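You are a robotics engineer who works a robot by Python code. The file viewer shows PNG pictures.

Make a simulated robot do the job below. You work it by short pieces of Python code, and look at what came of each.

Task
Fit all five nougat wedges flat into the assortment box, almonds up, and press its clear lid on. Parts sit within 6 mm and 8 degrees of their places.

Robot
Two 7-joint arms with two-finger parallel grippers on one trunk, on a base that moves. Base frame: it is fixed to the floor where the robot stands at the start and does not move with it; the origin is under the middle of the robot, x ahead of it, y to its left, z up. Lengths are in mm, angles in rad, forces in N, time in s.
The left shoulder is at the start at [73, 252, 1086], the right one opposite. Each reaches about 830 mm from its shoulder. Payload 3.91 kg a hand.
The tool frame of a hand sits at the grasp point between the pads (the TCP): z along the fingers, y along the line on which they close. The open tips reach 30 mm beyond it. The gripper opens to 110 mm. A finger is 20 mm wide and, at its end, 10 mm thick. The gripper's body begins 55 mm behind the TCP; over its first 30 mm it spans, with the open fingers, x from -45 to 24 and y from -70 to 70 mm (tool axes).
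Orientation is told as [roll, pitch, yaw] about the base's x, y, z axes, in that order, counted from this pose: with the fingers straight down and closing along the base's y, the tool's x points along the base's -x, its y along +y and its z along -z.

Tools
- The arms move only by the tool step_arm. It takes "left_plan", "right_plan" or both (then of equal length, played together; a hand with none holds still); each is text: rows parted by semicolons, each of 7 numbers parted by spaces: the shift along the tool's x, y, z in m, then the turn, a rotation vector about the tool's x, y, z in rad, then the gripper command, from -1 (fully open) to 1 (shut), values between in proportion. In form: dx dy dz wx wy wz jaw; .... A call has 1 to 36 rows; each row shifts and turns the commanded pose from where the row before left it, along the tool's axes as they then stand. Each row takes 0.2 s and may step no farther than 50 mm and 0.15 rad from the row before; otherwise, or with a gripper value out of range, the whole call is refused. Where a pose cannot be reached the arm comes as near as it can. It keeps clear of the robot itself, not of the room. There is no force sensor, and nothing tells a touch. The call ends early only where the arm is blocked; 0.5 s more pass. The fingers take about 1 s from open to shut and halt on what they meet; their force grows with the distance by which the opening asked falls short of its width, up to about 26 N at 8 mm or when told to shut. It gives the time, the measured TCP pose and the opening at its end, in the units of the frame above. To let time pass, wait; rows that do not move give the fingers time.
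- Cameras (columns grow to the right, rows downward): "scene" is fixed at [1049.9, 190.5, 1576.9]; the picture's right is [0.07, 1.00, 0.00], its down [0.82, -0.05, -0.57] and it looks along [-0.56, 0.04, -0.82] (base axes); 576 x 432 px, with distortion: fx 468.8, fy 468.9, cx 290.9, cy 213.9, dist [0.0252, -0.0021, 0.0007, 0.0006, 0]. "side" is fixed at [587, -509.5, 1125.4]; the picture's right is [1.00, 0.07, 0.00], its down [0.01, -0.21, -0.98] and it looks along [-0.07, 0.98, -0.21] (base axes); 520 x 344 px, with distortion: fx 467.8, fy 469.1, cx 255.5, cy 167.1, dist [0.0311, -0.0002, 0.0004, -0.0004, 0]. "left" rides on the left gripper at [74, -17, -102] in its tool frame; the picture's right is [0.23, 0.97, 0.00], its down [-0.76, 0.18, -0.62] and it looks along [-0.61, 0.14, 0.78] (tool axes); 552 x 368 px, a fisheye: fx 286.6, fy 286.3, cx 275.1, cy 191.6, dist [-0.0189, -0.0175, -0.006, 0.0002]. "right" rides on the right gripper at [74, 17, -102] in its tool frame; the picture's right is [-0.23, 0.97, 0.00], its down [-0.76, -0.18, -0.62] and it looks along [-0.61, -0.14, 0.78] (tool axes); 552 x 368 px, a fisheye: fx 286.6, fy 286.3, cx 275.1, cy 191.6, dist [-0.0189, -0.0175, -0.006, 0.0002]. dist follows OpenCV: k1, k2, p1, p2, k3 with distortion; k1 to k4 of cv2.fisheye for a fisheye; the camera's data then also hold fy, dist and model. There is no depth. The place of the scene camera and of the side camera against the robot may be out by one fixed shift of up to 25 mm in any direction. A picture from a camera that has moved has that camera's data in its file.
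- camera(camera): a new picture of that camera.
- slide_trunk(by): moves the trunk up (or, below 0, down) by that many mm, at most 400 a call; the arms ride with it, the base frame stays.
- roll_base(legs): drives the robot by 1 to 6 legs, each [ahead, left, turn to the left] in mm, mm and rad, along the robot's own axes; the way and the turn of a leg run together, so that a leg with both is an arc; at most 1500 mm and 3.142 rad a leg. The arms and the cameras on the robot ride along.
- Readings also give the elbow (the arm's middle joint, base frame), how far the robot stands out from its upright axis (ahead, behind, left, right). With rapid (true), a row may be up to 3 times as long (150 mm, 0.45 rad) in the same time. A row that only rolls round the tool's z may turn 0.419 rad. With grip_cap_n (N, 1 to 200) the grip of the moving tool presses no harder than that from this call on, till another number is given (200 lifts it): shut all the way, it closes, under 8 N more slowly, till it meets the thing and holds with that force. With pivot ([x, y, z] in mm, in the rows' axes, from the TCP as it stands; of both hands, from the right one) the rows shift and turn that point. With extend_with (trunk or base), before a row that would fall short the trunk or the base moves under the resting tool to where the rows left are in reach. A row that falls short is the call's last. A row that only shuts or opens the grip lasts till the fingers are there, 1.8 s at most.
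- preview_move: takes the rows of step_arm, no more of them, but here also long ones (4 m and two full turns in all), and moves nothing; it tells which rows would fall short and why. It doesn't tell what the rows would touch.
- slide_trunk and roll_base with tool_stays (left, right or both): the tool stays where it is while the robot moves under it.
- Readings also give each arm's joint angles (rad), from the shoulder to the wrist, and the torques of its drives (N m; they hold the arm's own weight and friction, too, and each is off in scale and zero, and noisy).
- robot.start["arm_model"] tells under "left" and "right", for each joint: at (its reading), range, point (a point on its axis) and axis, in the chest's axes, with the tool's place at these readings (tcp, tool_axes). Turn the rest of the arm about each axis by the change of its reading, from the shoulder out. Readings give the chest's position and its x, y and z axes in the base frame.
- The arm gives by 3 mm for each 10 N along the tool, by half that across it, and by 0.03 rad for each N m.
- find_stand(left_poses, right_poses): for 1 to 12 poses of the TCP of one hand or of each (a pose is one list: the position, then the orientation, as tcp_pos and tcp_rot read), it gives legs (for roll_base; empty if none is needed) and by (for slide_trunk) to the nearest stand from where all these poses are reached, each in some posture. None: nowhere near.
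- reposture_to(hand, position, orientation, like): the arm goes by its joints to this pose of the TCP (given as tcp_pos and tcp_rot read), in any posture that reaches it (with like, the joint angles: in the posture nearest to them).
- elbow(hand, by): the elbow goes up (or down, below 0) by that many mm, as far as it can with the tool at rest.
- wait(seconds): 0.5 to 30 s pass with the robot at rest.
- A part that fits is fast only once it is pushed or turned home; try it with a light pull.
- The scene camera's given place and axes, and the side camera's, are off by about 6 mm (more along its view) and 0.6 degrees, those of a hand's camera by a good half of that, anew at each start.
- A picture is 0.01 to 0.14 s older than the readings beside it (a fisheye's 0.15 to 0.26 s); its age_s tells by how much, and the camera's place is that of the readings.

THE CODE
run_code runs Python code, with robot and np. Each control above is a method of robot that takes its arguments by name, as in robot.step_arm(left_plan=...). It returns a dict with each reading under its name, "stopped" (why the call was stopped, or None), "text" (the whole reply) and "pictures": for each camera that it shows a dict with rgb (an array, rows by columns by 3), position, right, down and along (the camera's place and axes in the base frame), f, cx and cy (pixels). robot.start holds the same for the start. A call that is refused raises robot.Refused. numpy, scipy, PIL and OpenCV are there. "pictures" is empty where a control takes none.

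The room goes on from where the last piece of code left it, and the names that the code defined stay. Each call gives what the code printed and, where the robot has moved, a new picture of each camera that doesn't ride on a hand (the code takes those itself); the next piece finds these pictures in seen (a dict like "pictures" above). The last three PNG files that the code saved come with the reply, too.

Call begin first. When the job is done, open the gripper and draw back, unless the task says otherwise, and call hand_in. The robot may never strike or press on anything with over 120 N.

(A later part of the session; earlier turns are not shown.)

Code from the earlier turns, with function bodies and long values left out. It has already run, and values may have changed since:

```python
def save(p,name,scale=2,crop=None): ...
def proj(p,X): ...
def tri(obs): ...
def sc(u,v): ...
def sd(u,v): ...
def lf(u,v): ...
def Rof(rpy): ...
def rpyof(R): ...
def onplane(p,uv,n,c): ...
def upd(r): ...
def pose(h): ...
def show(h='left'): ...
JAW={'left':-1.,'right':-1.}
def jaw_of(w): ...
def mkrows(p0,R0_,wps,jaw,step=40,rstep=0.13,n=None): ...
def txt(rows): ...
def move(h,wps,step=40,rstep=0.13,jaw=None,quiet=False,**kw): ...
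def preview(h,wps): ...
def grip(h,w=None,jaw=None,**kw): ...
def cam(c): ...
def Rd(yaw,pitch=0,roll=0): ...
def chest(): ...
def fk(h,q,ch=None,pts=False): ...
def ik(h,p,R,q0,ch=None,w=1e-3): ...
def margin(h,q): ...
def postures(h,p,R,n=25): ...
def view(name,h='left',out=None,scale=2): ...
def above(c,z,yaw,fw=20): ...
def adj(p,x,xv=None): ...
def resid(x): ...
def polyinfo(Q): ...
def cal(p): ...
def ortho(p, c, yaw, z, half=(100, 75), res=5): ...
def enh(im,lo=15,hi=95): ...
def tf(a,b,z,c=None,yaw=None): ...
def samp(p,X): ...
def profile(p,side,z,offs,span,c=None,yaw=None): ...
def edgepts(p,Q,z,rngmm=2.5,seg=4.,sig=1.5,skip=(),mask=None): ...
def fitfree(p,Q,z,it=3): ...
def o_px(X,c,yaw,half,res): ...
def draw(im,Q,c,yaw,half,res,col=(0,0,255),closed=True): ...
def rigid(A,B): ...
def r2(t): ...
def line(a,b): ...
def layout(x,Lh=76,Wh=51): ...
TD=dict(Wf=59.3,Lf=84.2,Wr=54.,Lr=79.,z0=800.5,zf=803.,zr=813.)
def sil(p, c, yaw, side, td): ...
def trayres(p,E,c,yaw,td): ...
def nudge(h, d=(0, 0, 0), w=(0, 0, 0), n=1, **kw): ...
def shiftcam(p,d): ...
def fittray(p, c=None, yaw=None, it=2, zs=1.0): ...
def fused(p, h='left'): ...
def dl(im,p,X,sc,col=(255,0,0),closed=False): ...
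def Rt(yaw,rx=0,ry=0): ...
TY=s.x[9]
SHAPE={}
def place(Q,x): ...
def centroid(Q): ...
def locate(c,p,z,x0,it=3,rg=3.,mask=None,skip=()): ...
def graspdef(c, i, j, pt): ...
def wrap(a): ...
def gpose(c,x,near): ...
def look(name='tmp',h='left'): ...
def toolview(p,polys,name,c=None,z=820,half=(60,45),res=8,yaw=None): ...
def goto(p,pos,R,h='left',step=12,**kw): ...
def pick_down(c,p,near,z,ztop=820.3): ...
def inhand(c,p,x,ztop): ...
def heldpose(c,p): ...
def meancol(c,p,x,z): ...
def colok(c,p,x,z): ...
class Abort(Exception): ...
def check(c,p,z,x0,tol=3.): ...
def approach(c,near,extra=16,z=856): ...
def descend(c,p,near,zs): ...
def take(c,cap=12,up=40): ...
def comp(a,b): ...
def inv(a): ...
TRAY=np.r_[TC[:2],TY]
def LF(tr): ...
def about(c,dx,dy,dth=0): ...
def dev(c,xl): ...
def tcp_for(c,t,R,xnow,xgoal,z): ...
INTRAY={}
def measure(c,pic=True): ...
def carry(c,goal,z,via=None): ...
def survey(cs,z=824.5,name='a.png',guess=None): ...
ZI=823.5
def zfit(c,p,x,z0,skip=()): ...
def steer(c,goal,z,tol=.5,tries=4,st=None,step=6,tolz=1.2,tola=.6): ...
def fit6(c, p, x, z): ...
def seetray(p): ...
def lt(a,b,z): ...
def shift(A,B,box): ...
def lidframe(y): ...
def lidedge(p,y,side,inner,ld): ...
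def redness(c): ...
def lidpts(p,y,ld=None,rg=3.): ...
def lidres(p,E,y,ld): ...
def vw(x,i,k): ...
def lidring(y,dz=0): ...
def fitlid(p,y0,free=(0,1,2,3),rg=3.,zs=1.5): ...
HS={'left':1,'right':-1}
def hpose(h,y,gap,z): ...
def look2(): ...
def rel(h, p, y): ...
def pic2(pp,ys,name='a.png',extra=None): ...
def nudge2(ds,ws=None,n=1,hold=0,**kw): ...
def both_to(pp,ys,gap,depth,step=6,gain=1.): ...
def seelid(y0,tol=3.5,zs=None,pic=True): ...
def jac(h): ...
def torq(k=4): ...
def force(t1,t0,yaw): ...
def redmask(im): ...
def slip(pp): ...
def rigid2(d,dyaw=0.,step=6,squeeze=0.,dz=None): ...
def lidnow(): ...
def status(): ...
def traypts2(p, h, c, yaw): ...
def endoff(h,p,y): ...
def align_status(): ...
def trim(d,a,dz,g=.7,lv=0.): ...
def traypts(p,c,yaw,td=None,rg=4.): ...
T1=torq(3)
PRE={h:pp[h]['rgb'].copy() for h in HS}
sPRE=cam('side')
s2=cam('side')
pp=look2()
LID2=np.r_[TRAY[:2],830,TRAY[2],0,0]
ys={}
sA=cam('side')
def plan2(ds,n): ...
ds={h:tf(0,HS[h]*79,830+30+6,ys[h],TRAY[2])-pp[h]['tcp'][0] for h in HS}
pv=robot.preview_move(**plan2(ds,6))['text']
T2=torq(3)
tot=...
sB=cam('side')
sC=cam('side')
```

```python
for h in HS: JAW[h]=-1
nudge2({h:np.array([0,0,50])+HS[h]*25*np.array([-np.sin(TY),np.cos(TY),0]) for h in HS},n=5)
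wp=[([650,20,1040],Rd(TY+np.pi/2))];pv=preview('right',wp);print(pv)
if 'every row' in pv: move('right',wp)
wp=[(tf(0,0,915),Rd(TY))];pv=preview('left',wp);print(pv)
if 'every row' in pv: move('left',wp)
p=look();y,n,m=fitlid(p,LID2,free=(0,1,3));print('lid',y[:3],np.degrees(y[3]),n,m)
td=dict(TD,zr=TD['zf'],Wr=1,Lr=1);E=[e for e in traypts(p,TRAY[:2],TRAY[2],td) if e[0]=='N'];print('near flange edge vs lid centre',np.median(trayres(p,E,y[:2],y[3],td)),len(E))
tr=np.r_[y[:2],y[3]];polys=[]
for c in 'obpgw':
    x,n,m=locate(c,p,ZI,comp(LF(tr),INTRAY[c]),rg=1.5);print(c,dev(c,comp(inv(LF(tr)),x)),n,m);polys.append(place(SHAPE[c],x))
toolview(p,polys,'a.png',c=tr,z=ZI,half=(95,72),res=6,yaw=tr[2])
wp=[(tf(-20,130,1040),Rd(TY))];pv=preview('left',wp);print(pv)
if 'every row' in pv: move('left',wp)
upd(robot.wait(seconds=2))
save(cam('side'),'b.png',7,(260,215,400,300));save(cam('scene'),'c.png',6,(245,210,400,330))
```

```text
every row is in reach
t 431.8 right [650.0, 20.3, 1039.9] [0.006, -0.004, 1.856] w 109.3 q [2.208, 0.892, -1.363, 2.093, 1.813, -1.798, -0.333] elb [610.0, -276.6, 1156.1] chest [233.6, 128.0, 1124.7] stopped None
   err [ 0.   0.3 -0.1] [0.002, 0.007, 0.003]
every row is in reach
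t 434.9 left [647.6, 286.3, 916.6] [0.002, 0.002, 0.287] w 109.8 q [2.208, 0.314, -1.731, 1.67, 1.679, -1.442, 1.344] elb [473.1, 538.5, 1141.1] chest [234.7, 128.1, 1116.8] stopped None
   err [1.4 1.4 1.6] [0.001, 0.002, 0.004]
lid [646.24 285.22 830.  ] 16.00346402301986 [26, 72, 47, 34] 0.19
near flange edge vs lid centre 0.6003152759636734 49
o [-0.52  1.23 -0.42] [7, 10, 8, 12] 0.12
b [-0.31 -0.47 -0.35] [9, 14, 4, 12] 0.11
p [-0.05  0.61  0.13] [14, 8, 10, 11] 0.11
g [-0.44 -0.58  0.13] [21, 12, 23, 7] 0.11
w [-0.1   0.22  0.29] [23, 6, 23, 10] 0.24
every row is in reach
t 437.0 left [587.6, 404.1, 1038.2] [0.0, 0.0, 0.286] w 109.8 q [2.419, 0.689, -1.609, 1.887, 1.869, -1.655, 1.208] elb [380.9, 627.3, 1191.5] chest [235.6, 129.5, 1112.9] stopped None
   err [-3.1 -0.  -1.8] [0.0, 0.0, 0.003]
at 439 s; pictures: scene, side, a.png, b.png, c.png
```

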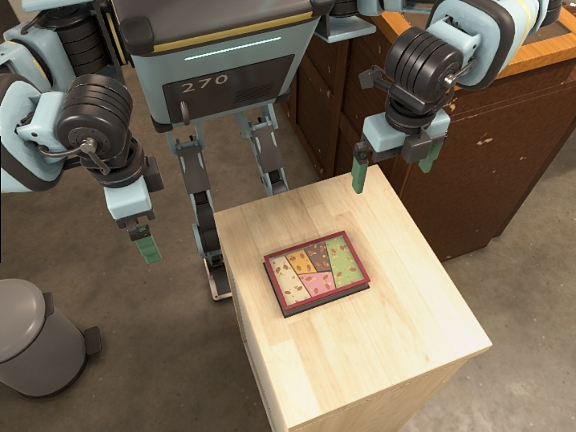

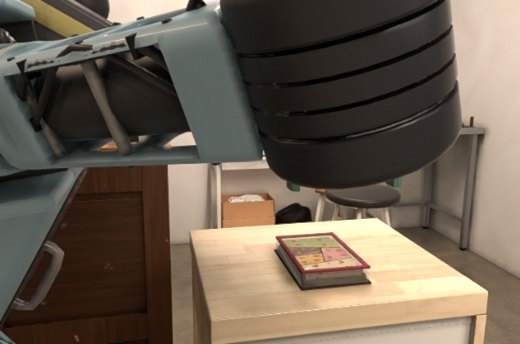

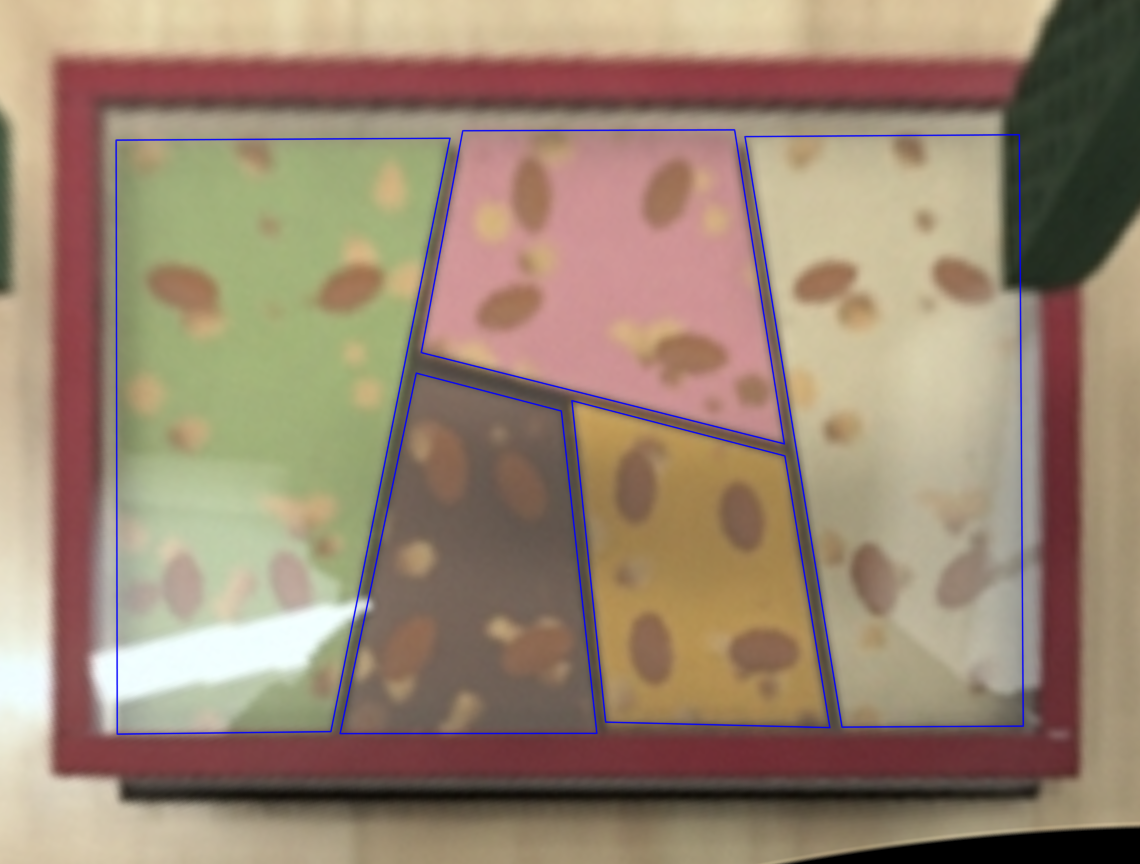

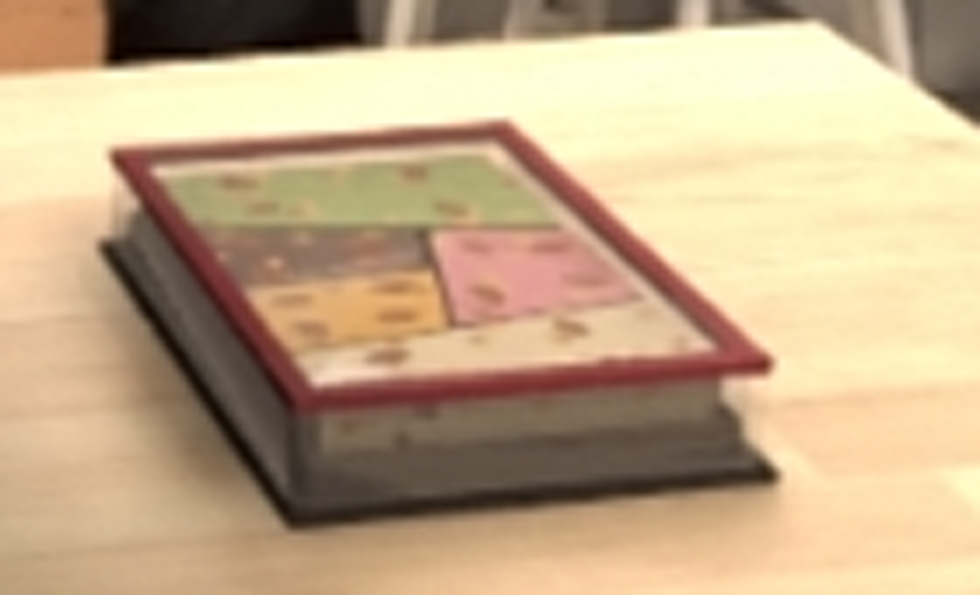

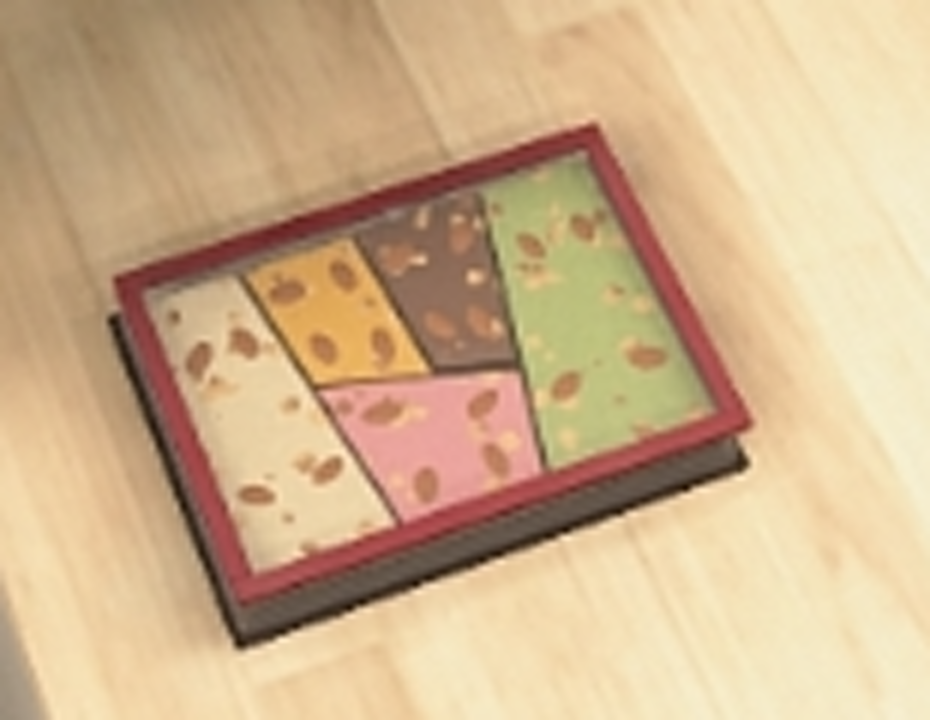

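Request:
hand_in()

```text
Handed in.
```

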